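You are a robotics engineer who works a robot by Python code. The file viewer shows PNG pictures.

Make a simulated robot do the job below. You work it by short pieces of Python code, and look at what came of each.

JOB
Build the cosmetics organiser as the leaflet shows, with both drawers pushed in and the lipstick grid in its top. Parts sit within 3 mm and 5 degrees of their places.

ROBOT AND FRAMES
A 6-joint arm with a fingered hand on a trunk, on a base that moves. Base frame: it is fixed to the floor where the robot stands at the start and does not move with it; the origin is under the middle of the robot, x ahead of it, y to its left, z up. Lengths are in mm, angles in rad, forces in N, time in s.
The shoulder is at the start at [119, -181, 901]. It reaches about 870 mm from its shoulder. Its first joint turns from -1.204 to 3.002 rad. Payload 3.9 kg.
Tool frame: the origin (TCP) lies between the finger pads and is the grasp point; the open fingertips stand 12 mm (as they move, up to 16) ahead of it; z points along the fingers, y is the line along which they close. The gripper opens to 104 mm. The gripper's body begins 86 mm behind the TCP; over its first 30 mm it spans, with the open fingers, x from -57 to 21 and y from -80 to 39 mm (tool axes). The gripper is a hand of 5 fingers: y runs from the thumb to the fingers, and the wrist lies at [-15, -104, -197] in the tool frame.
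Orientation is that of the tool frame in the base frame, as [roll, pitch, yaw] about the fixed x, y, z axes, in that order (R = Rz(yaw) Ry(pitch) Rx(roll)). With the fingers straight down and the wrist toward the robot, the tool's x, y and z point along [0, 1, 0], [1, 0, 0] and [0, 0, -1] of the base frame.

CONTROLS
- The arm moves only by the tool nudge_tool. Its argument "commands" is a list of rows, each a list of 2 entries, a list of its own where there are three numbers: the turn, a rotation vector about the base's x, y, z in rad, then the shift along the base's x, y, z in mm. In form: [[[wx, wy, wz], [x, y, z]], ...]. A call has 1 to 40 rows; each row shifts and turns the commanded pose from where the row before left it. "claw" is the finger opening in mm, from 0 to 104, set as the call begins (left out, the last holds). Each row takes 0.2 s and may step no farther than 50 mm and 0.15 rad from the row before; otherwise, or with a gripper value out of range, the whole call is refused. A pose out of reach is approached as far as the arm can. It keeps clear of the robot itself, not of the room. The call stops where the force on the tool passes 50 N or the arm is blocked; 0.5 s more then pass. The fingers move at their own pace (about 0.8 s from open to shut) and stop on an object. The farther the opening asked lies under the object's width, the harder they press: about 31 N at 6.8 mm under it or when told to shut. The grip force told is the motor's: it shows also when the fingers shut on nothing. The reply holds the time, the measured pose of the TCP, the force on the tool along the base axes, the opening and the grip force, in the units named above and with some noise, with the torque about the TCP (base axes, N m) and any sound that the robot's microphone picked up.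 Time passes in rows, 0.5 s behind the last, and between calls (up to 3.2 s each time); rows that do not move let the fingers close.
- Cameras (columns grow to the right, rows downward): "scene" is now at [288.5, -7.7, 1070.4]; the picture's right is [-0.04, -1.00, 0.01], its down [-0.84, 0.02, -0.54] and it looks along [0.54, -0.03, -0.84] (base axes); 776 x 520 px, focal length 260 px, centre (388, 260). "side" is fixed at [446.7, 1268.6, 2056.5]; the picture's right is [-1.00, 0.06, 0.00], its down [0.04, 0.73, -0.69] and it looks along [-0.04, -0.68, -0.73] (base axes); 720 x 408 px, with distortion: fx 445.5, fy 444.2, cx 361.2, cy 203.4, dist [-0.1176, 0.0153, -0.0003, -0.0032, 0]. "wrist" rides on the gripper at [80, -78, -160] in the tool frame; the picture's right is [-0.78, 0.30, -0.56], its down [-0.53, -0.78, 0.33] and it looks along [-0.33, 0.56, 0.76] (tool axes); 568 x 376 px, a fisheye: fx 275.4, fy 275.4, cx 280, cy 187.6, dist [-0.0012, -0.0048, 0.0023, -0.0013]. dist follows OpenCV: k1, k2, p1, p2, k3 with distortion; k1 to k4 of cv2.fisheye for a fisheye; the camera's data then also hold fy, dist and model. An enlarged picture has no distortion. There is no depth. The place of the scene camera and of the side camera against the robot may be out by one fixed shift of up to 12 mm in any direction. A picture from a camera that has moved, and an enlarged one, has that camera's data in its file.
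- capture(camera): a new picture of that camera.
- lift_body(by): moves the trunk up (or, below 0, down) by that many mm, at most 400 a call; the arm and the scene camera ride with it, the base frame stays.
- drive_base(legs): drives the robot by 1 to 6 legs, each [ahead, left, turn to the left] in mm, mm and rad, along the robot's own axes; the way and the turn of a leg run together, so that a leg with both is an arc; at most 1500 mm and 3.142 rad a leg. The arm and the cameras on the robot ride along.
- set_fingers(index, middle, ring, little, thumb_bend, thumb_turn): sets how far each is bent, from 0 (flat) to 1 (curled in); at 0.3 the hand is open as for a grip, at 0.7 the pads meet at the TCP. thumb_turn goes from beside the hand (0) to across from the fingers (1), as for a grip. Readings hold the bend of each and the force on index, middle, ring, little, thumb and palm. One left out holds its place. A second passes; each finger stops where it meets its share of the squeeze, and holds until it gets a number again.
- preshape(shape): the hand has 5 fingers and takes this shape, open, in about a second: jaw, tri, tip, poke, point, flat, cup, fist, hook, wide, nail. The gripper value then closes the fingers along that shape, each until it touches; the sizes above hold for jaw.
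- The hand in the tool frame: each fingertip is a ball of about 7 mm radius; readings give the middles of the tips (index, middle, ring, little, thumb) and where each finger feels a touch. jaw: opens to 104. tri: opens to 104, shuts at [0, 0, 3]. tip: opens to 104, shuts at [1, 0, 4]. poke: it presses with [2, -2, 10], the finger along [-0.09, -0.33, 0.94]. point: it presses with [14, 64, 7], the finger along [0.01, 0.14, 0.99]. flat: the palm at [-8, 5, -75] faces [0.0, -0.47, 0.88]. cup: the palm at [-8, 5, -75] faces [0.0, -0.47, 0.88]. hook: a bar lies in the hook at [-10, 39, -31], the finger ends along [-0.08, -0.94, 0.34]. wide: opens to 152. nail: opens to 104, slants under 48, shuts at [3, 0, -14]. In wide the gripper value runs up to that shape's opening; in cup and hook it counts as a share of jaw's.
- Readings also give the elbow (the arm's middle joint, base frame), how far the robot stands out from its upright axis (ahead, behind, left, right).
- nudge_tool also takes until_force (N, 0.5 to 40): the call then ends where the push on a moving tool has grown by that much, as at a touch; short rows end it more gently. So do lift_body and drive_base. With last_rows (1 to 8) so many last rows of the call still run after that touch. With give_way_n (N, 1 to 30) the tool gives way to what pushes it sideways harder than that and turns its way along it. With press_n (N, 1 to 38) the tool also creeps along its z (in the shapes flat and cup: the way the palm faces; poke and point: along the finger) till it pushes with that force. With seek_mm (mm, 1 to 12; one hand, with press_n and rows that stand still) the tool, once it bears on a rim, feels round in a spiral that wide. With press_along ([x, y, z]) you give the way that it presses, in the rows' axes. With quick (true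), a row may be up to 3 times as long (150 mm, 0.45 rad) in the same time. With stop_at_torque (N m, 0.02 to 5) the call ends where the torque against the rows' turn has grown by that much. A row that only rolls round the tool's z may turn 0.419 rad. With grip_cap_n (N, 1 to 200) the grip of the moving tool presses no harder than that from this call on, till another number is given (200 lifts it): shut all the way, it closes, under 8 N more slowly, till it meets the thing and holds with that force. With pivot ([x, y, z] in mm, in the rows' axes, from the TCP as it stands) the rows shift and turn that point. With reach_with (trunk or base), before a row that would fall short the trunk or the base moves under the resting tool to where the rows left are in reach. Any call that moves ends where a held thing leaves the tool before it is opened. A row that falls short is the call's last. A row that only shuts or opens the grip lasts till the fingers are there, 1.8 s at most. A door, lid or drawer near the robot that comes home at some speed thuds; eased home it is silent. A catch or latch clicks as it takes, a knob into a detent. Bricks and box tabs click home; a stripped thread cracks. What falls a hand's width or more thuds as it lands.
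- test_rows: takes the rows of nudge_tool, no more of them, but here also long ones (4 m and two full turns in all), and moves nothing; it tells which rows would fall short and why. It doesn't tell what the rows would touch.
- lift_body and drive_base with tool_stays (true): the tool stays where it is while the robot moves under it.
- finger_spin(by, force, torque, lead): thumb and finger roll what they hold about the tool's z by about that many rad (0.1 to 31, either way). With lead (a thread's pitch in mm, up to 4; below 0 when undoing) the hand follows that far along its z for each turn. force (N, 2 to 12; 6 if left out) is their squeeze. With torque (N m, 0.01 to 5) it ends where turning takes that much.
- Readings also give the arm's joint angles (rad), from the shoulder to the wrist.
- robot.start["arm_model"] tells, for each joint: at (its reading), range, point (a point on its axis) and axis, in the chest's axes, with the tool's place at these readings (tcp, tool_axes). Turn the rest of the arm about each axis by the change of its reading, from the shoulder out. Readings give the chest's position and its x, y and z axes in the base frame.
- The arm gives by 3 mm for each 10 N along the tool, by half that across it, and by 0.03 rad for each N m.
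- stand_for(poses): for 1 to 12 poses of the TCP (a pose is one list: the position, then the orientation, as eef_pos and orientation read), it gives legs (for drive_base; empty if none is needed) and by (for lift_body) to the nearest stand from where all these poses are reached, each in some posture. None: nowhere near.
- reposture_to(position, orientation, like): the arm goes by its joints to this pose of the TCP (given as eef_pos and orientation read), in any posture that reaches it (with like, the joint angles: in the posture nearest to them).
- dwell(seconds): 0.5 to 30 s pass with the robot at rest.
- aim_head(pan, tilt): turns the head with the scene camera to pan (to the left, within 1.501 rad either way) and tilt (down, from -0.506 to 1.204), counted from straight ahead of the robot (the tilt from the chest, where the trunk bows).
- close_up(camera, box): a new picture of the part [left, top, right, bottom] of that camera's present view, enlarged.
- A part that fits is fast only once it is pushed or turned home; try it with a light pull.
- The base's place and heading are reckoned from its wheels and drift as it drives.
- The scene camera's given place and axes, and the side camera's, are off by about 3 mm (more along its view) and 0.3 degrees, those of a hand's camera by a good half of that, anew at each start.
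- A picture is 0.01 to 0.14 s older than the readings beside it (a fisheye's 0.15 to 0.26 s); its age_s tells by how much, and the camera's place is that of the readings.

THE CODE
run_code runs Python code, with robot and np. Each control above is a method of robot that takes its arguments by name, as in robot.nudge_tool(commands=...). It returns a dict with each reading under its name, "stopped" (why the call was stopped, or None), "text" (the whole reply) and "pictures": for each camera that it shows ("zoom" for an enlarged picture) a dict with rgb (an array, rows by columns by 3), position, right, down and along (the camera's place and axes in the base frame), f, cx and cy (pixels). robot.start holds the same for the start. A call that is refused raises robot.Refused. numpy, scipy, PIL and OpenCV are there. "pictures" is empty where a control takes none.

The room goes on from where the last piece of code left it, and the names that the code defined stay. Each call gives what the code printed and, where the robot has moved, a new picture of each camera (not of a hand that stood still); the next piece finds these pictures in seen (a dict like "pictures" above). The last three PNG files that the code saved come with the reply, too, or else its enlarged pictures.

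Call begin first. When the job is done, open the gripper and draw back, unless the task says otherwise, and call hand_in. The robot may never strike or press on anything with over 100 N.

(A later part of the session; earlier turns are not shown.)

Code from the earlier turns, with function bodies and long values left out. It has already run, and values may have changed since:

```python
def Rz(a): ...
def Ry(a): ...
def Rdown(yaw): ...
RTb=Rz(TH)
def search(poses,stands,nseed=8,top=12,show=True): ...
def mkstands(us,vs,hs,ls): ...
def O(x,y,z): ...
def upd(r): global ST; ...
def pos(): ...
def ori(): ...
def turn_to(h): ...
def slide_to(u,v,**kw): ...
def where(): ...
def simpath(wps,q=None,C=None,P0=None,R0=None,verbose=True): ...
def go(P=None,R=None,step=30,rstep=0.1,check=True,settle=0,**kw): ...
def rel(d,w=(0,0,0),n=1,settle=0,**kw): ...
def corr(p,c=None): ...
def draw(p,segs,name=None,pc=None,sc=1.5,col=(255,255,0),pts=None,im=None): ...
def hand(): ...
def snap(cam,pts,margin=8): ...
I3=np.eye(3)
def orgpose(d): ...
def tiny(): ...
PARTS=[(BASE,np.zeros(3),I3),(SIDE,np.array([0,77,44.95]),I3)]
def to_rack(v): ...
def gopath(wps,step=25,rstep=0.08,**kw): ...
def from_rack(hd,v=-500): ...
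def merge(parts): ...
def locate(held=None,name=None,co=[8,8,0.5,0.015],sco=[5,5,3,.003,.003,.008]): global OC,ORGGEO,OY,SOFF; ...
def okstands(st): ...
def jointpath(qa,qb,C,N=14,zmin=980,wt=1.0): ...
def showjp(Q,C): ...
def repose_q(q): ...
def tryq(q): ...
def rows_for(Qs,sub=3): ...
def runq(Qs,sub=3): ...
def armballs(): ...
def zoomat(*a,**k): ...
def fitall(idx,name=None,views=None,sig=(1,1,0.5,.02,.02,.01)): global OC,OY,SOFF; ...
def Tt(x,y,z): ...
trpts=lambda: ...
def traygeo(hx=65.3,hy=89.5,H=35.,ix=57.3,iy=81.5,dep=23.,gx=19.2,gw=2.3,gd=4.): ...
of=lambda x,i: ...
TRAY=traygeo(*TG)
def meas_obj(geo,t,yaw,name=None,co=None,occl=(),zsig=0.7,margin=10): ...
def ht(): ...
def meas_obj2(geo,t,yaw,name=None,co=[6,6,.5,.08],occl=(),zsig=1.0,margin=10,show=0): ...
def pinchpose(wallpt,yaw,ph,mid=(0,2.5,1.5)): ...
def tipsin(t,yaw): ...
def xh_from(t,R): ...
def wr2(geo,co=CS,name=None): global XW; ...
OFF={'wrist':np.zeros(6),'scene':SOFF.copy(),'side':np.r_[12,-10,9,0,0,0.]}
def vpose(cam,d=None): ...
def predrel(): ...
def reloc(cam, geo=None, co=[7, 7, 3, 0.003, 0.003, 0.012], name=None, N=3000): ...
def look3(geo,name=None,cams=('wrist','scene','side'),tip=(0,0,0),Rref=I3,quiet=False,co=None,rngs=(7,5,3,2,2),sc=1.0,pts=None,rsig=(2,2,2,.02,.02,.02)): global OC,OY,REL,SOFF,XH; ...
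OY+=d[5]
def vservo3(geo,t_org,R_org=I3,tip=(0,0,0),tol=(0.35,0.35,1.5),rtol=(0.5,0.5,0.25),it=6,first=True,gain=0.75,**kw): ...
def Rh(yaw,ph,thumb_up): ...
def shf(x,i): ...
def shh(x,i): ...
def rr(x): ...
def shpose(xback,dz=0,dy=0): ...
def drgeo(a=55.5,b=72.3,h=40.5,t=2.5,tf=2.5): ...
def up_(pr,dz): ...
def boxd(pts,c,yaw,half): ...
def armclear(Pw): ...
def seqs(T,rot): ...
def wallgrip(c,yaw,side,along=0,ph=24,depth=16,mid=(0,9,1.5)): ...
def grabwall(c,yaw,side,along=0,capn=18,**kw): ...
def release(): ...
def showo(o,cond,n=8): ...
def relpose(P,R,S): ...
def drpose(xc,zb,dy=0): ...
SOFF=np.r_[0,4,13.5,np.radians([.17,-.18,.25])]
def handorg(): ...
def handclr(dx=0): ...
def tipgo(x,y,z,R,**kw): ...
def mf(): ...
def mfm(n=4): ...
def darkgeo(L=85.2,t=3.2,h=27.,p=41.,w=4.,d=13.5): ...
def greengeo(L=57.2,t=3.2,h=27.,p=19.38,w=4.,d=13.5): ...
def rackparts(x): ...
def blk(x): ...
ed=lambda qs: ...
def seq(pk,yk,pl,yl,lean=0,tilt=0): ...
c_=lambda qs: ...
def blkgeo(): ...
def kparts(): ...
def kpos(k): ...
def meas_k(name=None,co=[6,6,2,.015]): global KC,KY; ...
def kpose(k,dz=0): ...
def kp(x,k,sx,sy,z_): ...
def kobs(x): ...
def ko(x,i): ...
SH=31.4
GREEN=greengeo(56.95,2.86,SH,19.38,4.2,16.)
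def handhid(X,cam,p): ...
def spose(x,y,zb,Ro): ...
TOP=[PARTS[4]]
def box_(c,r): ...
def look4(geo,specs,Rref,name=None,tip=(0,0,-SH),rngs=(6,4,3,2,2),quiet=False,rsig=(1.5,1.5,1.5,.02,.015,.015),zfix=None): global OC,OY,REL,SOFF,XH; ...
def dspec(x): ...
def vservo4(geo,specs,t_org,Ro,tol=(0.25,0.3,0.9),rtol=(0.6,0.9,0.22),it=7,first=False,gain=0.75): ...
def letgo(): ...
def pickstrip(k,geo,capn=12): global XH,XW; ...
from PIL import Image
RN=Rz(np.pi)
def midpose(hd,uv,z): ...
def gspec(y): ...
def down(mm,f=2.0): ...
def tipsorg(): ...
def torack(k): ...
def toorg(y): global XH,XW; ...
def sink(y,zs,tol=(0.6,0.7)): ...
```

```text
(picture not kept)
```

```python
print(sink(40.3,[130,126.5,122,118],tol=(0.6,1.0)));tiny()
```

```text
130 tip [  0.08  41.06 129.27] rot [-0.1  -0.04 -0.04] F [-0.3, 0.1, 0.0] ff [6.3, 3.9, 0.1, 0.1, 10.4, 0.1] 
126.5 tip [  0.72  40.39 126.98] rot [-0.22 -0.05 -0.11] F [-0.3, -0.2, 0.4] ff [6.3, 3.9, 0.0, 0.1, 10.4, 0.0] 
False
at 1289 s; hardest press of base, trunk or arm so far: 94 N; pictures: scene, wrist, side, t.png
```

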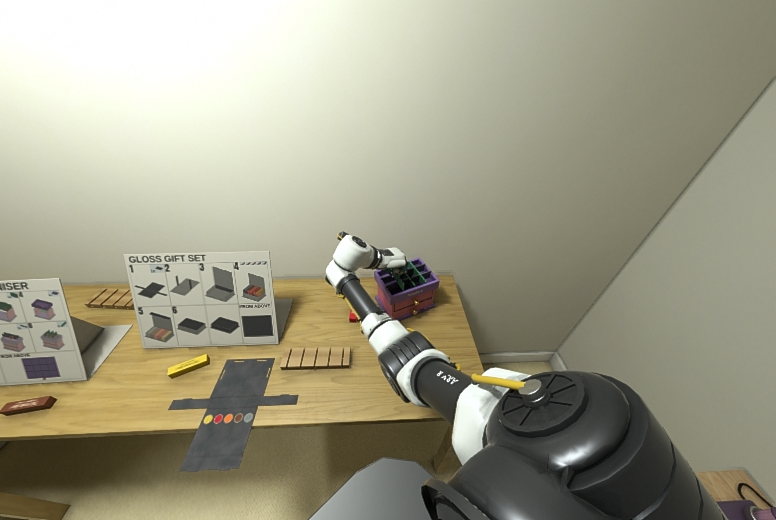

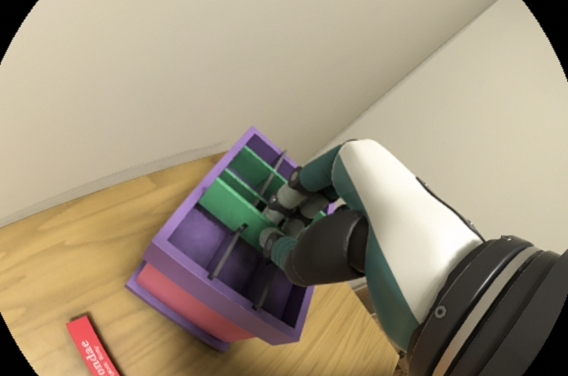

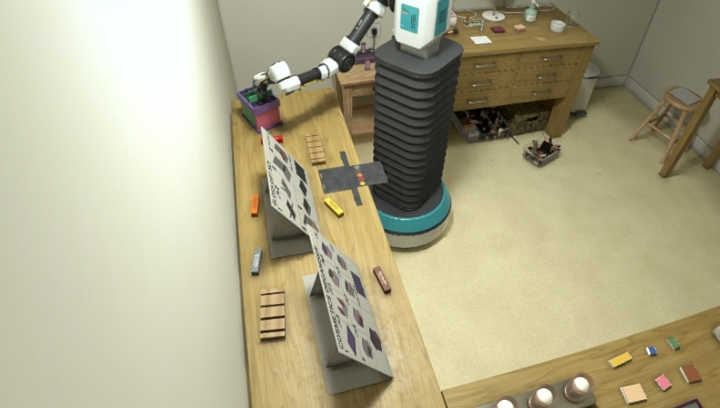

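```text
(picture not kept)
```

```python
ok=sink(40.3,[125.5],tol=(0.5,1.0));print(ok)
if ok: print(sink(40.3,[122,118],tol=(0.6,0.7)))
tiny()
```

```text
125.5 tip [  0.18  40.4  124.44] rot [-0.02  0.12 -0.14] F [0.1, -0.1, -0.6] ff [6.4, 4.0, 0.1, 0.0, 10.5, 0.0] 
True
122 tip [  0.06  40.22 122.72] rot [ 0.09  0.05 -0.14] F [-0.7, -0.4, -1.2] ff [6.3, 4.0, 0.1, 0.0, 10.4, 0.0] 
118 tip [ -0.21  40.47 118.37] rot [ 0.31  0.52 -0.74] F [-0.4, -0.3, 0.8] ff [6.4, 4.0, 0.0, 0.0, 10.5, 0.0] 
True
at 1292 s; hardest press of base, trunk or arm so far: 94 N; pictures: scene, wrist, side, t.png
```

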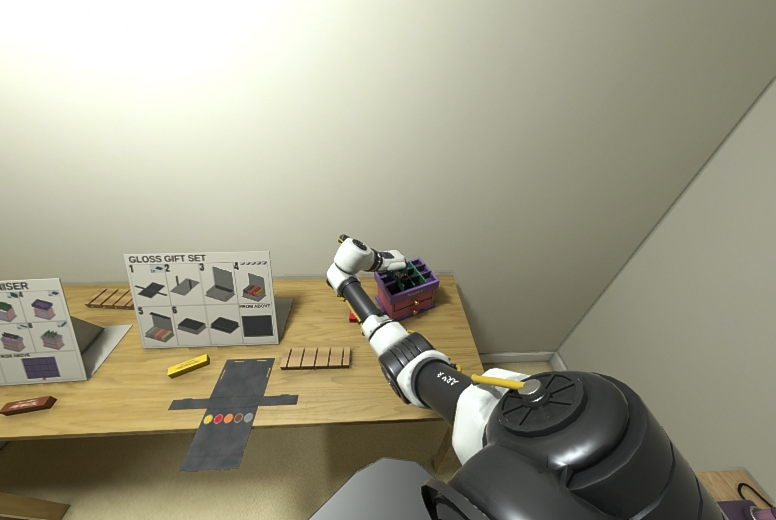

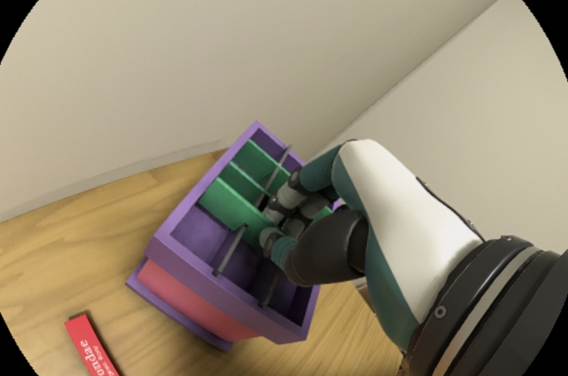

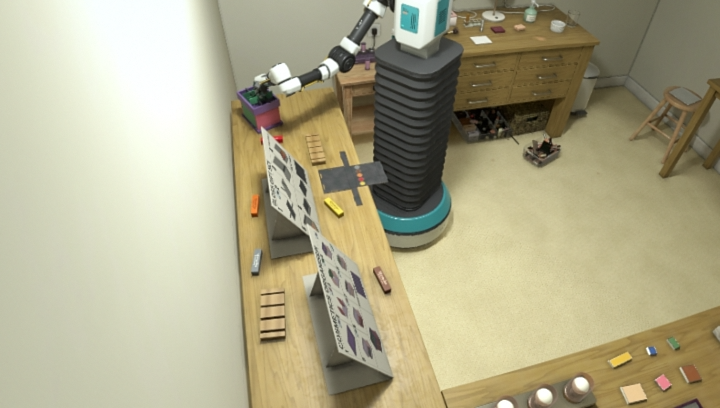

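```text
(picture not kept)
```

```python
down(5,f=2);tp,w=look4(GREEN,gspec(40.8),RN,rngs=(5,3,2))
if tp[2]<114.5 and not ST['stopped']:
    down(tp[2]-109.3,f=1.8)
tp,w=look4(GREEN,gspec(40.8),RN,rngs=(5,3,2),name='-a-b-');print(tipsorg())
```

```text
stop None F [0.3, 0.4, 0.3] ff [5.9, 4.3, 0.1, 0.0, 10.8, 0.0]
tip [ -0.24  40.72 113.02] rot [ 0.83  0.33 -0.08] sd [0.1  0.28 0.3 ] [0.75, 0.78, 0.8, 0.98, 0.97] | ih [-0.61  5.86 -4.48] [14.25 -1.54  9.95]
stop None F [0.1, 1.4, -0.2] ff [6.0, 4.2, 0.1, 0.1, 10.7, 0.1]
tip [ -0.13  40.97 109.88] rot [0.6  0.13 0.19] sd [0.1  0.3  0.31] [0.73, 0.8, 0.76, 0.98, 0.95] | ih [-0.42  5.57 -5.03] [14.1  -1.46  9.79]
[[  8.7  30.8 135.2]
 [-11.   30.5 135.9]
 [-30.7  57.5 188.1]
 [-43.5  57.7 193.3]
 [  1.3  44.2 135.8]]
at 1295 s; hardest press of base, trunk or arm so far: 94 N; pictures: scene, wrist, side, a.png, b.png
```

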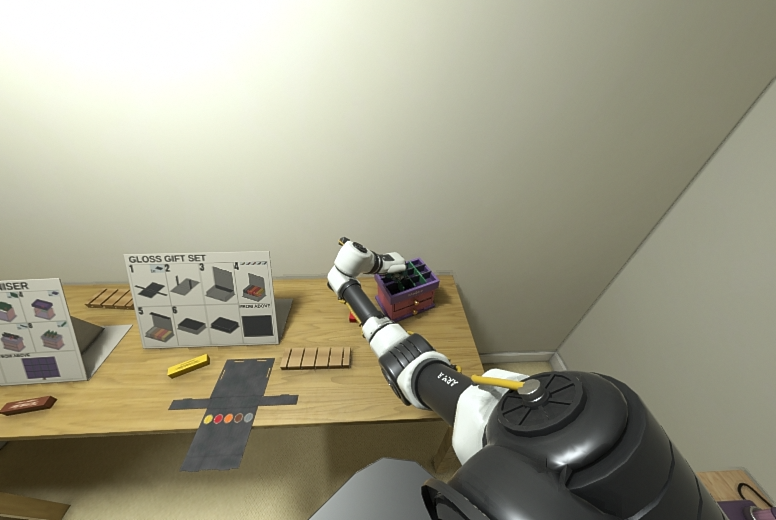

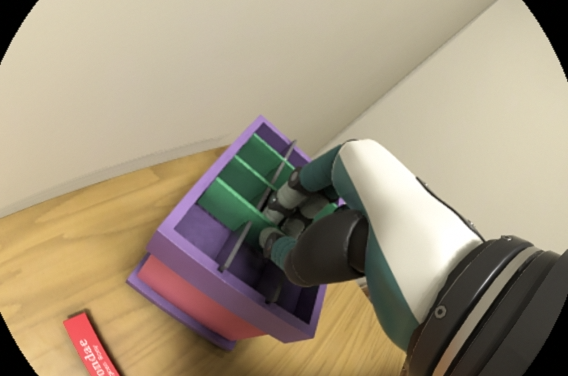

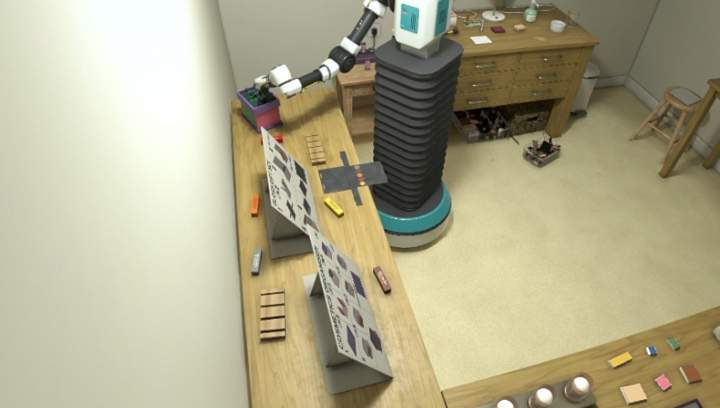

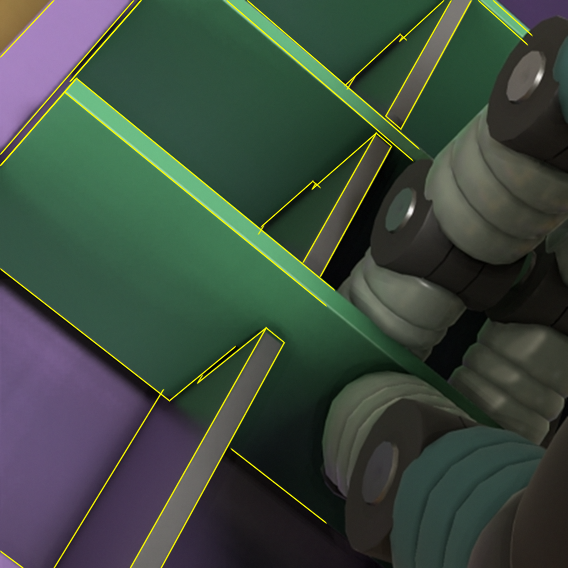

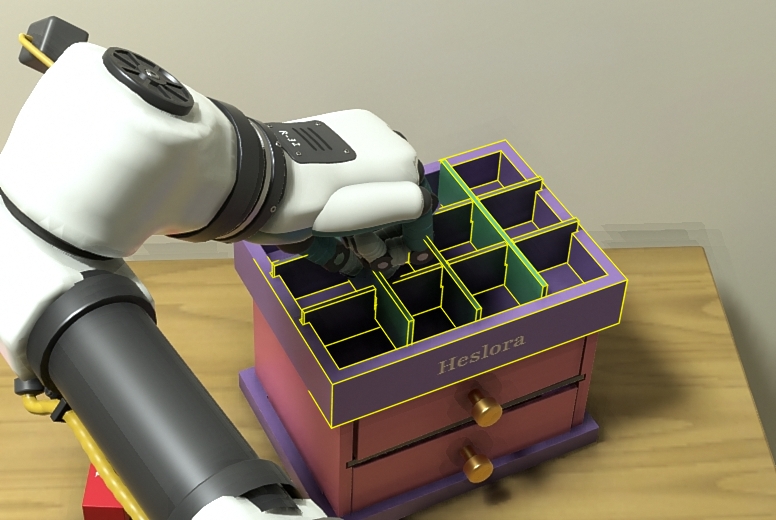

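```python
letgo()
PARTS.append((GREEN,np.array([0,40.3,100.66+SH]),I3));TOP.append(PARTS[-1]);print(len(PARTS))
rel([0,0,20],n=2,settle=2)
x=fitall([8,9,10,11,12],name='ab',sig=(1,1,3,.02,.02,.01))
```

```text
fingers gap 18.0 bend [0.62, 0.62, 0.95, 0.96, 0.65, 1.0] ff [0.0, 0.0, 0.0, 0.1, 0.0, 0.0] tips [[5.9, 18.3, 4.4], [-10.8, 16.6, 4.0], [-25.1, -6.9, -55.9], [-37.6, -8.0, -61.7], [-0.2, -14.9, 3.2]]
None
13
fit [(993, 0.19, 0.94), (806, 0.2, 0.95)] 
part 8 dev [-0.17  0.07  1.22] [-0.09  1.56  0.03]
part 9 dev [-0.3   0.02  0.32] [-0.09 -0.19 -0.01]
part 10 dev [0.   0.12 0.42] [-0.03  0.12  0.17]
part 11 dev [-0.07  0.09  0.18] [-1.37  0.2   0.23]
part 12 dev [ 0.09 -0.41 -0.03] [-0.01  0.26  0.15]
dorg [1.33 0.49 0.32] 0.17
at 1300 s; hardest press of base, trunk or arm so far: 94 N; pictures: scene, wrist, side, a.png, b.png
```

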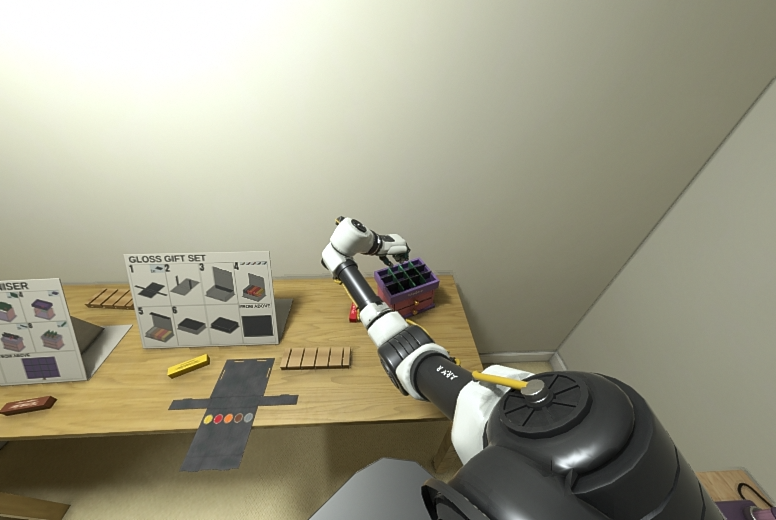

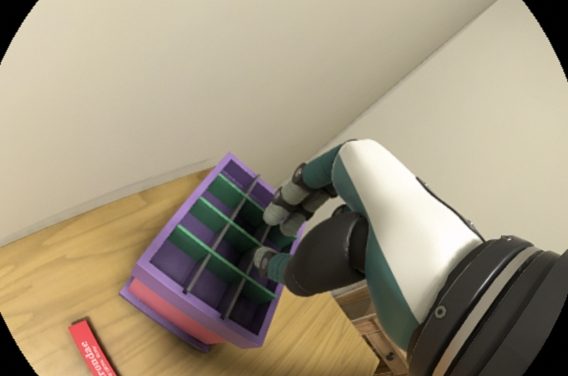

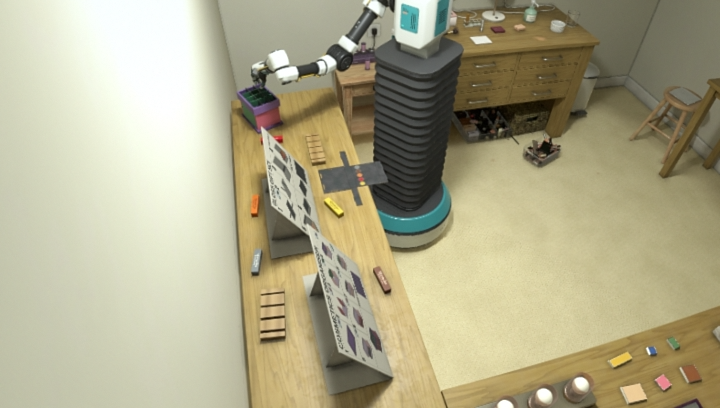

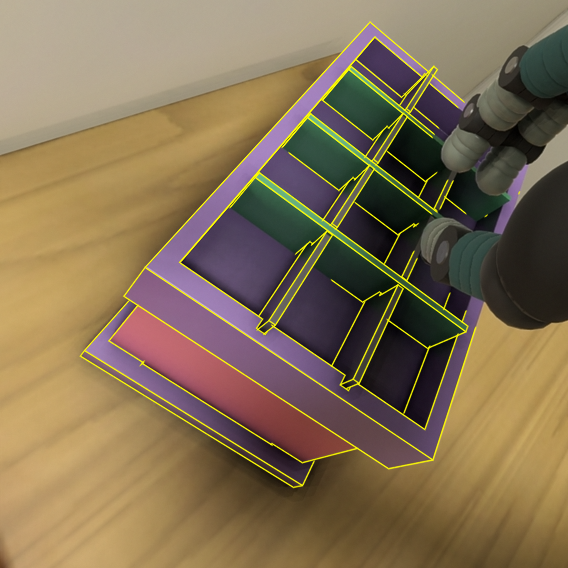

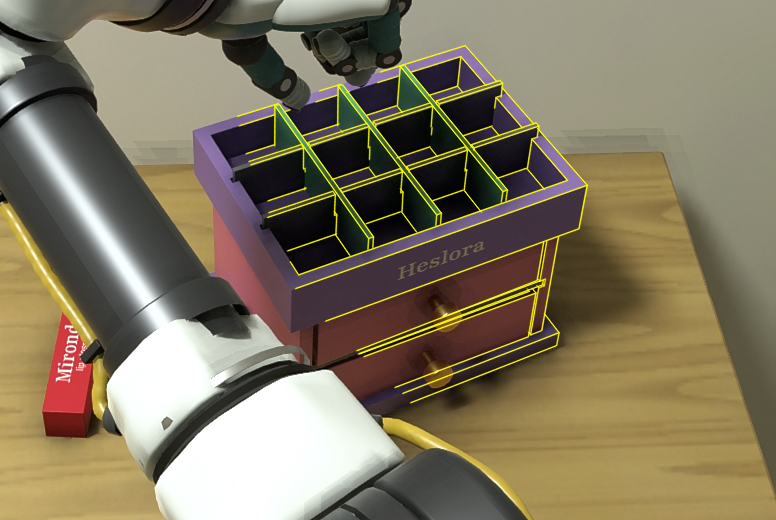

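```python
print(PARTS[6][1],PARTS[7][1],PARTS[5][1],PARTS[3][1],PARTS[1][1])
for j in (1,3,5,6):
    P_=np.array(PARTS[j][0][0]).reshape(-1,3)@PARTS[j][2].T+PARTS[j][1];print(j,P_.min(0),P_.max(0))
PTIP=np.array([14,64,7.])
def ppose(x,z,y=0,pitch=15,yaw=0):
    R=Rz(OY+np.radians(yaw))@Ry(-np.radians(pitch))@Rdown(0);return O(x,y,z)-R@PTIP,R
print(ppose(-100,19.5)[1].round(2))
wps=[(pos()+[0,0,10],ori()),midpose(-15,(610,-610),1005),midpose(20,(540,-680),1000),ppose(-115,150),ppose(-115,66),ppose(-110,19.5),ppose(-85,19.5)]
simpath(wps)
for i in range(1,len(wps)+1): simpath(wps[:i])
```

```text
[-4.9  -0.22 39.13] [-4.08 -0.35 86.13] [-2.7  0.  44.4] [56.1   0.   44.95] [ 0.   77.   44.95]
1 [-59.6   73.08  -7.  ] [59.6  80.92 96.9 ]
3 [ 53.17 -72.4   -7.  ] [59.03 72.4  96.9 ]
5 [-58.6  -76.35  42.1 ] [53.2  76.35 46.7 ]
6 [-60.37 -71.68  -0.19] [50.45 71.34 39.44]
[[-0.52  0.82  0.22]
 [ 0.85  0.5   0.14]
 [ 0.    0.26 -0.97]]
sim fails at [ 657.99 -564.31 1000.71] e [0.23] [-0.65  1.77  2.2   0.74 -0.85  1.62]
sim ok mar 0.29 sg 0.37 clr 226 [ 0.65  0.23  1.17 -0.71 -1.72  1.38]
sim ok mar 0.16 sg 0.33 clr 226 [ 0.36  0.43  1.77 -0.04 -1.84  0.96]
sim fails at [ 657.99 -564.31 1000.71] e [0.23] [-0.65  1.77  2.2   0.74 -0.85  1.62]
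sim fails at [ 657.99 -564.31 1000.71] e [0.23] [-0.65  1.77  2.2   0.74 -0.85  1.62]
sim fails at [ 657.99 -564.31 1000.71] e [0.23] [-0.65  1.77  2.2   0.74 -0.85  1.62]
sim fails at [ 657.99 -564.31 1000.71] e [0.23] [-0.65  1.77  2.2   0.74 -0.85  1.62]
sim fails at [ 657.99 -564.31 1000.71] e [0.23] [-0.65  1.77  2.2   0.74 -0.85  1.62]
at 1300 s; hardest press of base, trunk or arm so far: 94 N; pictures: none, as the robot has not moved
```

```python
st=okstands(mkstands([-20,-80,-140,-200],[-540,-600,-660],[0,10,20,30,45],[200,260,320,380]))
o=search([ppose(-115,190),ppose(-115,120),ppose(-110,66),ppose(-85,66),ppose(-110,19.5),ppose(-85,19.5)],st,nseed=10,top=25)
```

```text
uv [ -80. -660.] hd 45 lift 380 clr 181 mar 0.53 sg 0.27 [-0.1   0.71  1.99  0.25 -0.99  0.6 ] [ 0.05  0.38  1.39  0.14 -0.56  0.32]
uv [-140. -660.] hd 45 lift 380 clr 181 mar 0.75 sg 0.25 [ 0.1   0.66  1.77  0.34 -0.98  0.42] [ 0.26  0.4   1.13  0.28 -0.51  0.13]
uv [-140. -600.] hd 45 lift 380 clr 181 mar 0.74 sg 0.22 [-0.09  0.92  1.78  0.47 -0.79  0.58] [ 0.18  0.52  1.16  0.47 -0.48  0.07]
uv [-200. -600.] hd 45 lift 320 clr 181 mar 0.86 sg 0.23 [ 0.21  0.91  1.65  0.64 -0.94  0.36] [ 0.38  0.58  1.09  0.57 -0.61 -0.04]
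uv [ -80. -660.] hd 30 lift 380 clr 181 mar 0.51 sg 0.31 [ 0.28  0.18  1.81  0.18 -1.17  0.02] [ 0.32  0.11  1.2   0.2  -0.61 -0.11]
uv [ -80. -600.] hd 30 lift 380 clr 181 mar 0.64 sg 0.30 [ 0.2   0.4   1.84  0.36 -1.11  0.09] [ 0.27  0.24  1.25  0.37 -0.62 -0.18]
uv [ -80. -540.] hd 30 lift 380 clr 181 mar 0.67 sg 0.26 [ 0.1   0.63  1.84  0.54 -0.98  0.16] [ 0.23  0.37  1.25  0.56 -0.61 -0.25]
uv [-140. -600.] hd 30 lift 380 clr 181 mar 0.64 sg 0.21 [ 0.39  0.37  1.59  0.39 -1.06 -0.02] [ 0.52  0.24  0.89  0.49 -0.54 -0.35]
uv [ -20. -540.] hd 20 lift 380 clr 181 mar 0.57 sg 0.33 [ 0.15  0.35  1.95  0.45 -1.16 -0.05] [ 0.2   0.19  1.39  0.48 -0.71 -0.37]
uv [-140. -540.] hd 20 lift 320 clr 181 mar 0.60 sg 0.26 [ 0.6   0.29  1.54  0.46 -1.23 -0.19] [ 0.63  0.2   0.98  0.53 -0.75 -0.47]
uv [ -80. -540.] hd 20 lift 380 clr 181 mar 0.59 sg 0.27 [ 0.34  0.3   1.71  0.46 -1.14 -0.15] [ 0.42  0.19  1.09  0.55 -0.66 -0.48]
uv [-200. -660.] hd 45 lift 320 clr 180 mar 0.86 sg 0.26 [ 0.37  0.69  1.63  0.46 -1.09  0.29] [ 0.45  0.46  1.06  0.39 -0.63  0.03]
uv [-140. -540.] hd 30 lift 320 clr 180 mar 0.80 sg 0.29 [ 0.38  0.62  1.71  0.6  -1.13  0.06] [ 0.43  0.4   1.19  0.58 -0.73 -0.26]
uv [-200. -540.] hd 20 lift 260 clr 178 mar 0.60 sg 0.20 [ 0.89  0.27  1.33  0.45 -1.28 -0.24] [ 0.89  0.2   0.79  0.52 -0.79 -0.49]
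uv [-140. -600.] hd 30 lift 320 clr 177 mar 0.68 sg 0.32 [ 0.46  0.41  1.71  0.42 -1.22  0.04] [ 0.46  0.27  1.19  0.4  -0.74 -0.19]
uv [-200. -600.] hd 20 lift 260 clr 176 mar 0.50 sg 0.22 [ 0.9   0.13  1.34  0.31 -1.29 -0.2 ] [ 0.89  0.09  0.8   0.37 -0.77 -0.39]
uv [-140. -660.] hd 30 lift 320 clr 176 mar 0.55 sg 0.34 [ 0.52  0.22  1.67  0.24 -1.26  0.  ] [ 0.51  0.15  1.14  0.24 -0.73 -0.13]
uv [-140. -600.] hd 20 lift 320 clr 181 mar 0.48 sg 0.28 [ 0.63  0.13  1.54  0.3  -1.25 -0.18] [ 0.64  0.08  0.97  0.36 -0.72 -0.38]
uv [-140. -660.] hd 45 lift 320 clr 175 mar 0.62 sg 0.26 [ 0.14  0.78  1.9   0.42 -1.1   0.51] [ 0.21  0.47  1.38  0.28 -0.7   0.24]
uv [ -80. -540.] hd 20 lift 320 clr 174 mar 0.61 sg 0.36 [ 0.42  0.34  1.83  0.48 -1.3  -0.08] [ 0.39  0.21  1.34  0.47 -0.84 -0.33]
uv [ -80. -600.] hd 20 lift 320 clr 172 mar 0.47 sg 0.38 [ 0.46  0.13  1.82  0.28 -1.35 -0.13] [ 0.41  0.07  1.33  0.3  -0.84 -0.29]
uv [-200. -540.] hd 30 lift 260 clr 172 mar 0.75 sg 0.27 [ 0.7   0.58  1.52  0.61 -1.26 -0.05] [ 0.67  0.42  1.07  0.59 -0.83 -0.31]
uv [ -80. -600.] hd 20 lift 380 clr 181 mar 0.46 sg 0.29 [ 0.38  0.11  1.7   0.28 -1.18 -0.17] [ 0.44  0.06  1.08  0.37 -0.64 -0.4 ]
uv [ -20. -540.] hd 30 lift 380 clr 181 mar 0.46 sg 0.25 [-0.14  0.75  2.05  0.46 -0.91  0.38] [ 0.01  0.38  1.51  0.46 -0.61 -0.09]
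uv [ -80. -600.] hd 30 lift 320 clr 170 mar 0.55 sg 0.33 [ 0.27  0.47  1.96  0.4  -1.27  0.16] [ 0.25  0.28  1.48  0.33 -0.8  -0.07]
at 1300 s; hardest press of base, trunk or arm so far: 94 N; pictures: none, as the robot has not moved
```

```python
rel([0,0,25],n=2,settle=1)
go(*midpose(-15,(640,-560),1020),step=20,rstep=0.08)
slide_to(-100,-560);turn_to(np.radians(28));where()
wps=[ppose(-125,215),ppose(-125,120),ppose(-115,66),ppose(-110,19.5),ppose(-85,19.5)]
for i in range(1,len(wps)+1): simpath(wps[:i])
upd(robot.preshape(shape='point'));hand();upd(robot.aim_head(pan=-0.25,tilt=0.7))
```

```text
robot uv [-102.89 -564.51] hd 27.7 lift 380.0 q [ 0.56  0.28  1.57 -0.21 -1.81  0.88] tcp uv [ 512.03 -791.54 1019.5 ] elbow uv [ 173.69 -759.3  1069.4 ]
sim ok mar 0.26 sg 0.38 clr 306 [ 0.25  0.5   1.82  0.49 -1.13  0.06]
sim ok mar 0.26 sg 0.38 clr 258 [ 0.19  0.41  1.62  0.46 -0.9  -0.06]
sim ok mar 0.26 sg 0.34 clr 225 [ 0.23  0.35  1.42  0.48 -0.76 -0.17]
sim ok mar 0.26 sg 0.28 clr 181 [ 0.27  0.31  1.24  0.52 -0.63 -0.29]
sim ok mar 0.26 sg 0.26 clr 181 [ 0.37  0.28  1.12  0.53 -0.61 -0.34]
point gap 0.2 bend [0.26, 0.98, 0.98, 0.96, 0.97, 0.58] ff [0.0, 0.0, 0.0, 0.0, 0.0, 0.0] tips [[13.8, 66.4, -2.2], [-10.2, -7.2, -54.8], [-25.1, -9.3, -59.5], [-36.5, -11.8, -60.4], [18.1, 33.2, -26.9]]
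at 1309 s; hardest press of base, trunk or arm so far: 94 N; pictures: scene, wrist, side
```

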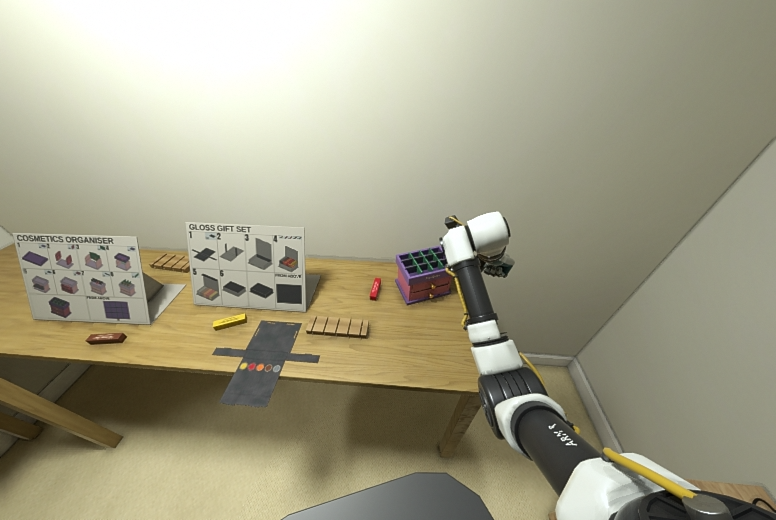

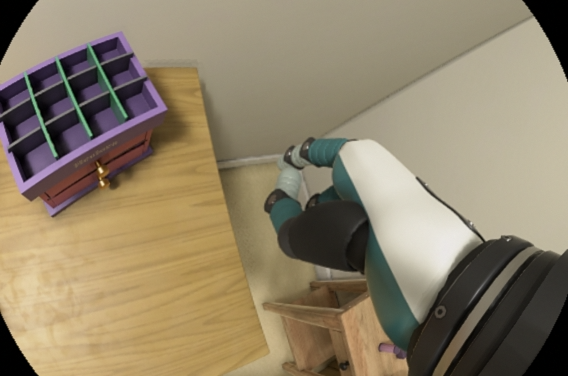

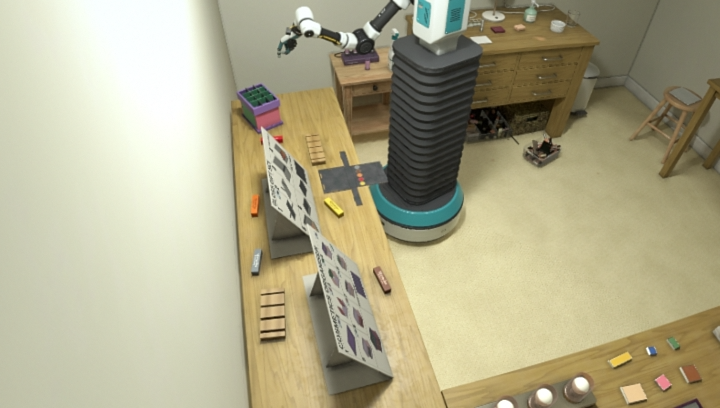

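```python
locate(co=[10,10,.5,.02])
x=fitall([6,7,8,9],name='ab',sig=(2,1,2,.02,.02,.01))
r=robot.close_up(camera='scene',box=[10,230,160,330]);Image.fromarray(r['pictures']['zoom']['rgb']).save('c.png')
```

```text
fit [(569, 0.11, 0.96)] coarse 0.82 org [ 801.49 -526.68  796.  ] 31.2 delta [-1.25 -5.86 -0.19]
fit [(991, 0.22, 0.91)] coarse 0.79 SOFF [-3.1   3.25 13.5 ] [0.3  0.02 0.25]
fit [(587, 0.1, 0.97), (985, 0.18, 0.92)] 
part 6 dev [-0.17 -0.    0.41] [ 0.28  0.28 -0.01]
part 7 dev [ 0.22  0.29 -0.29] [ 0.01 -0.09 -0.11]
part 8 dev [-0.2  -0.11  0.46] [-0.12  0.07  0.02]
part 9 dev [-0.16 -0.06  0.41] [-0.04  0.05  0.04]
dorg [-0.08  0.25 -0.11] 0.06
at 1309 s; hardest press of base, trunk or arm so far: 94 N; pictures: a.png, b.png, c.png
```

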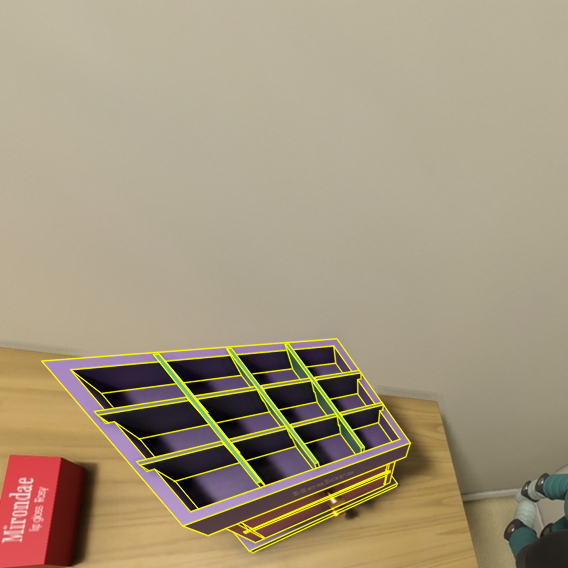

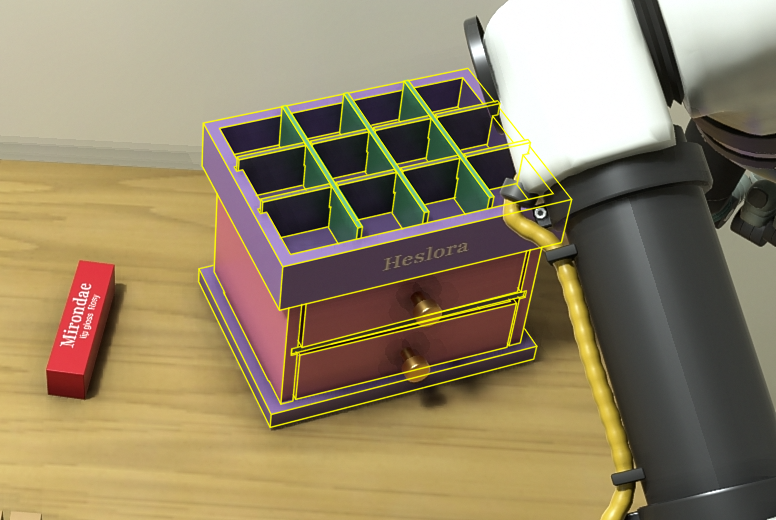

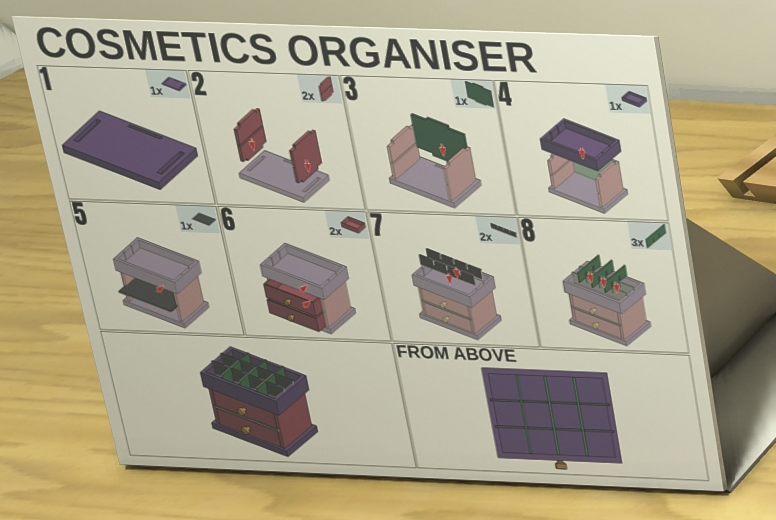

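```python
import cv2
ims=[]
for i in range(6):
    r=robot.close_up(camera='scene',box=[75,290,155,330]);ims.append(r['pictures']['zoom']['rgb'].astype(float))
im=np.mean(ims,0);print(im.shape)
Image.fromarray(im.astype(np.uint8)).resize((im.shape[1]*2,im.shape[0]*2),Image.BICUBIC).save('a.png')
P_=np.array(TRAY[0]).reshape(-1,3);print(P_.min(0),P_.max(0),PARTS[4][1])
```

```text
(520, 776, 3)
[-65.44 -89.42 -34.35] [65.44 89.42  0.  ] [  0.     0.   124.25]
at 1309 s; hardest press of base, trunk or arm so far: 94 N; pictures: a.png
```

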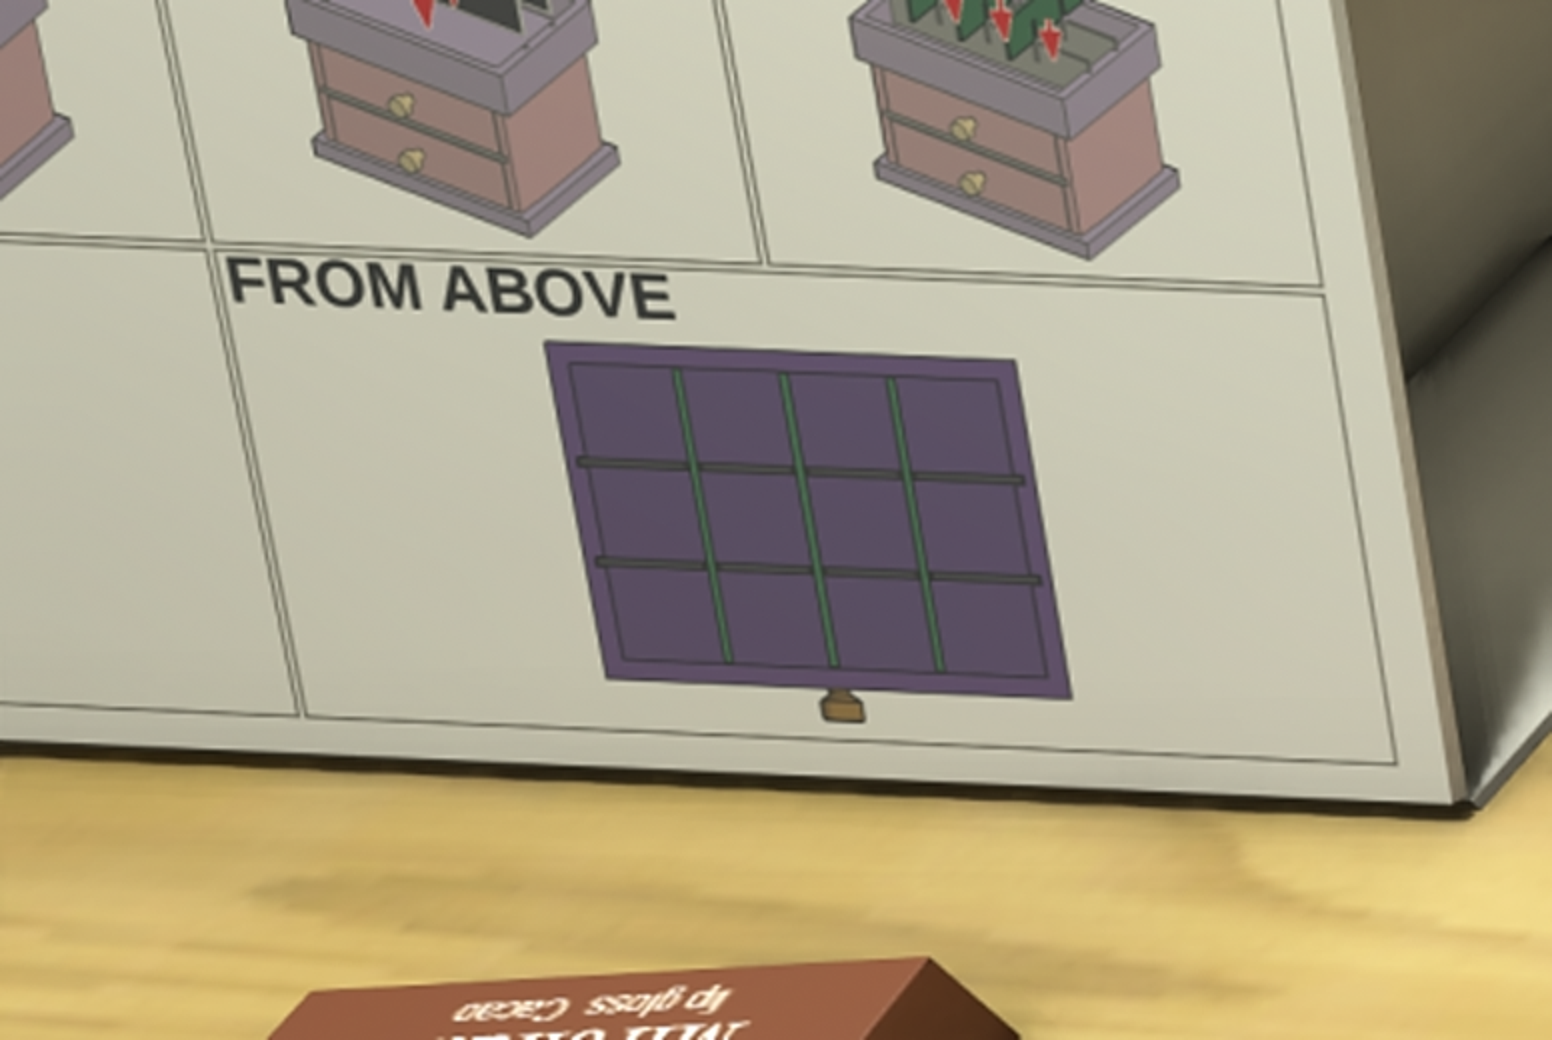

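```python
big=np.array(Image.open('a.png'))
src=np.float32([[545.5,341.5],[1015,360.5],[1071.5,697.5],[607.5,678]]);S=6
dst=np.float32([[-89.42,-65.44],[89.42,-65.44],[89.42,65.44],[-89.42,65.44]])
Hm=cv2.getPerspectiveTransform(src,np.float32((dst+[100,75])*S));w_=cv2.warpPerspective(big,Hm,(200*S,165*S),flags=cv2.INTER_CUBIC)
Image.fromarray(w_).save('b.png')
g=w_.astype(float).mean(2)
def prof(cols):
    p=g[:,int((100+cols[0])*S):int((100+cols[1])*S)].mean(1);return p
from scipy.signal import find_peaks
for cols in [(-5,5),(10,30),(-30,-10)]:
    p=prof(cols);pk,_=find_peaks(-p,prominence=3);print(cols,(pk/S-75).round(2))
    d=np.abs(np.gradient(p));pk,_=find_peaks(d,height=4);print('   edges',(pk/S-75).round(2))
p=g[int((75+75)*S):int((75+76.5)*S)].mean(0);pk,_=find_peaks(np.abs(np.gradient(p)),height=4);print((pk/S-100).round(2))
```

```text
(-5, 5) [-65.   -57.17 -18.67  20.17  57.33  65.67  70.67  74.17  78.17  86.17]
   edges [-66.5  -66.17  71.67  77.67  79.33  85.67  87.33]
(10, 30) [-64.83 -57.67 -20.67 -18.    18.33  20.83  57.67  65.    79.83  86.17]
   edges [-66.   -64.33  66.33  85.17  87.17]
(-30, -10) [-64.83 -57.67 -20.5  -18.    18.33  20.83  57.83  65.    82.17  86.  ]
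   edges [-66.17  66.17  85.17  86.83]
[-9.17 -8.83  6.    8.17]
at 1309 s; hardest press of base, trunk or arm so far: 94 N; pictures: b.png
```

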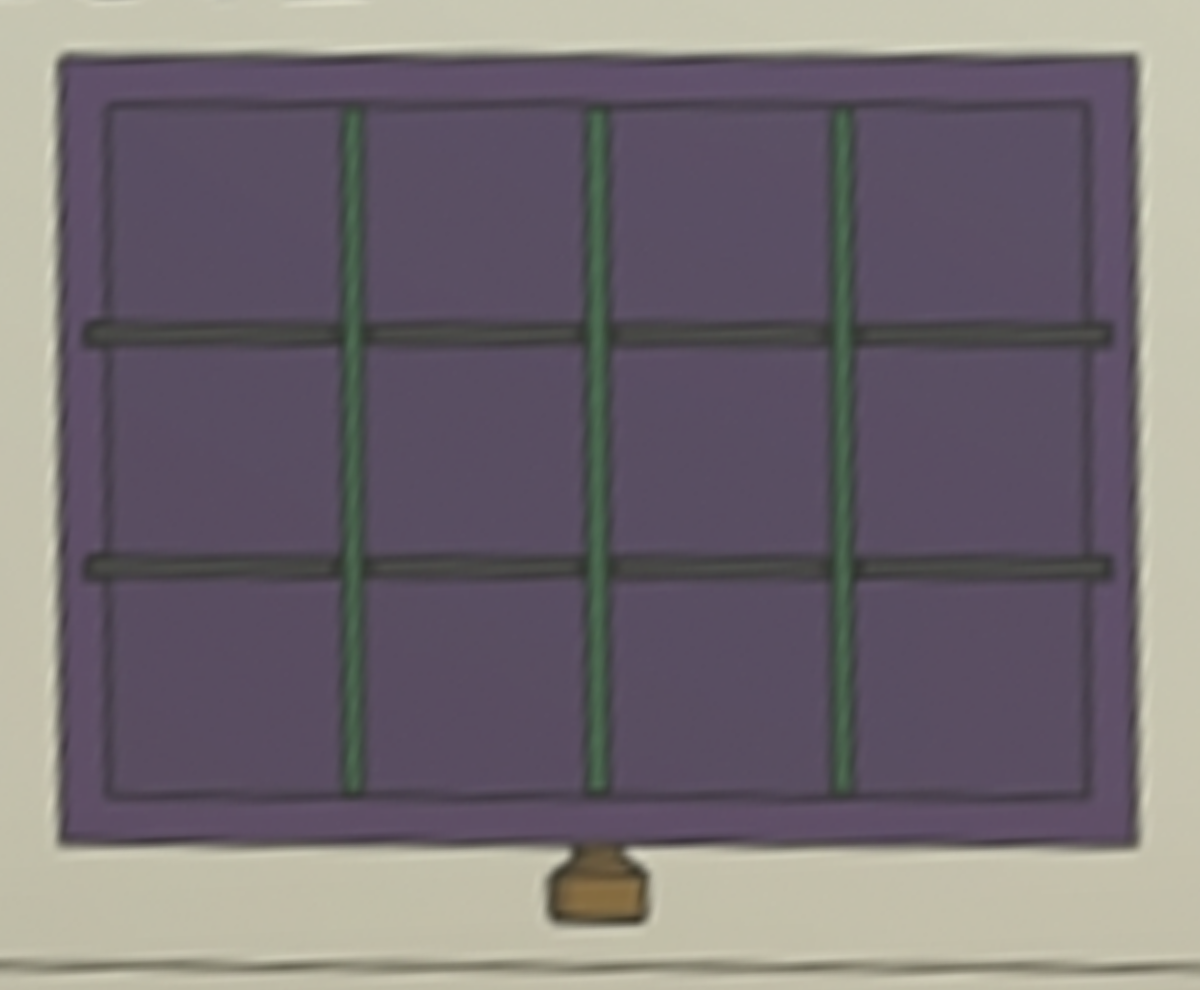

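```python
go(*ppose(-130,215),step=25);go(*ppose(-125,90),step=20,settle=2,until_force=3);where()
x=fitall([6,7],name='ab',sig=(2,1,2,.02,.02,.01))
```

```text
robot uv [-102.89 -564.51] hd 27.8 lift 380.0 q [ 0.17  0.39  1.56  0.45 -0.83 -0.09] tcp uv [ 526.08 -737.76  876.4 ] elbow uv [  77.65 -826.54 1027.7 ]
fit [(472, 0.3, 0.88), (996, 0.21, 0.94)] 
part 6 dev [-0.25 -0.    0.44] [ 0.11  0.38 -0.08]
part 7 dev [-0.25  0.52  0.15] [-0.02  0.22 -0.18]
dorg [-1.56 -0.98 -0.1 ] 0.01
at 1318 s; hardest press of base, trunk or arm so far: 94 N; pictures: scene, wrist, side, a.png, b.png
```

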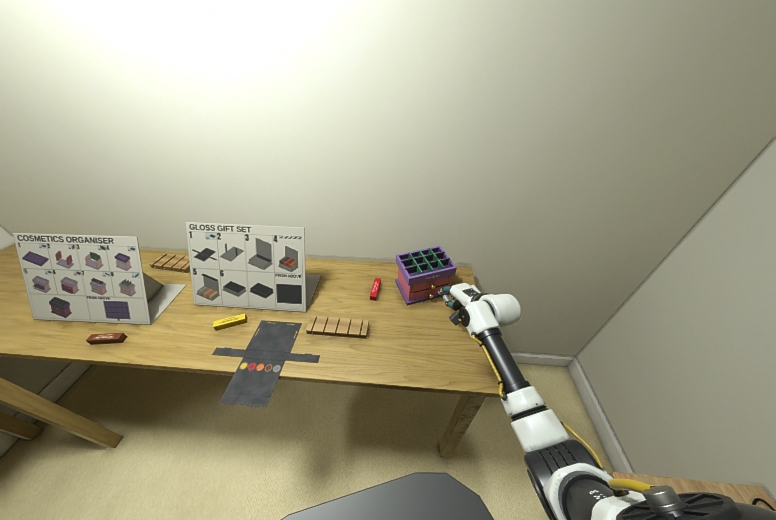

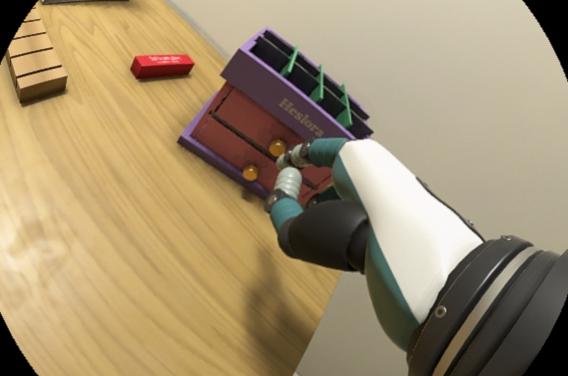

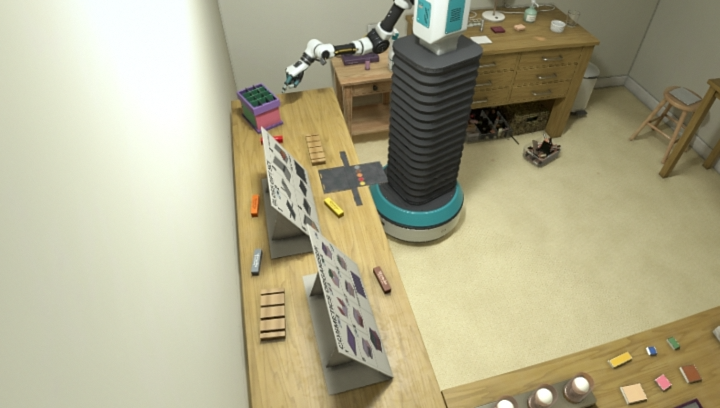

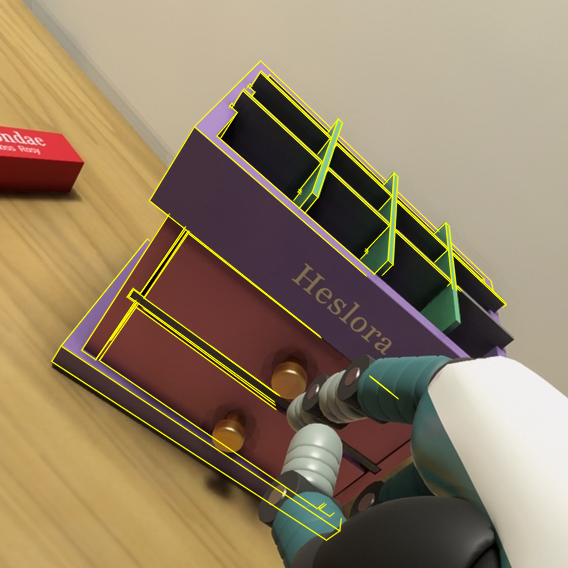

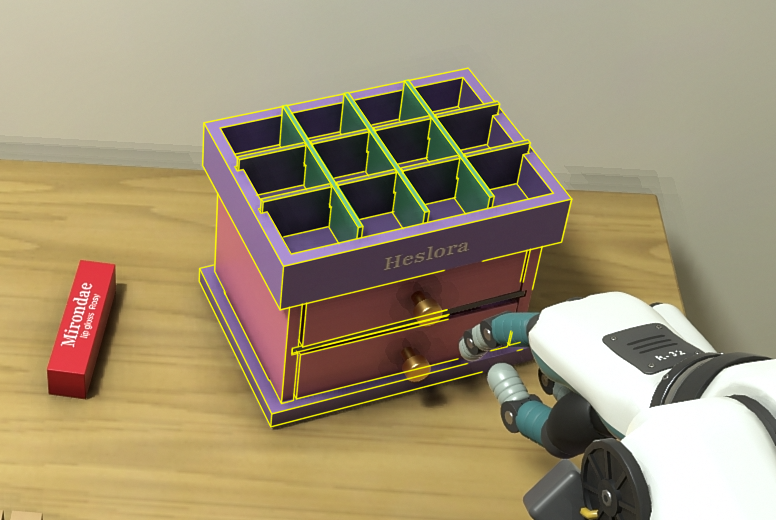

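```python
def circ(x,y,z,r=7.6,n=24):
    a=np.linspace(0,2*np.pi,n+1);P=np.stack([np.full(n+1,x),y+r*np.cos(a),z+r*np.sin(a)],1);return np.stack([P[:-1],P[1:]],1)
def knobview(cam,name,xs=(-78.3,-78.3),d=None):
    d=(SOFF if cam=='scene' else np.zeros(6)) if d is None else d
    t,R=orgpose(d);z=snap(cam,box_((-72,0,43),(14,22,40))@R.T+t,margin=1)
    S_=np.concatenate([circ(xs[0],-0.2,19.6),circ(xs[1],0,66.4)])@R.T+t
    draw(z,S_,name,pc=corr(z),sc=1.5,col=(0,255,255));return z
zk=[knobview('wrist','a.png'),knobview('scene','b.png')]
```

```text
at 1318 s; hardest press of base, trunk or arm so far: 94 N; pictures: a.png, b.png
```

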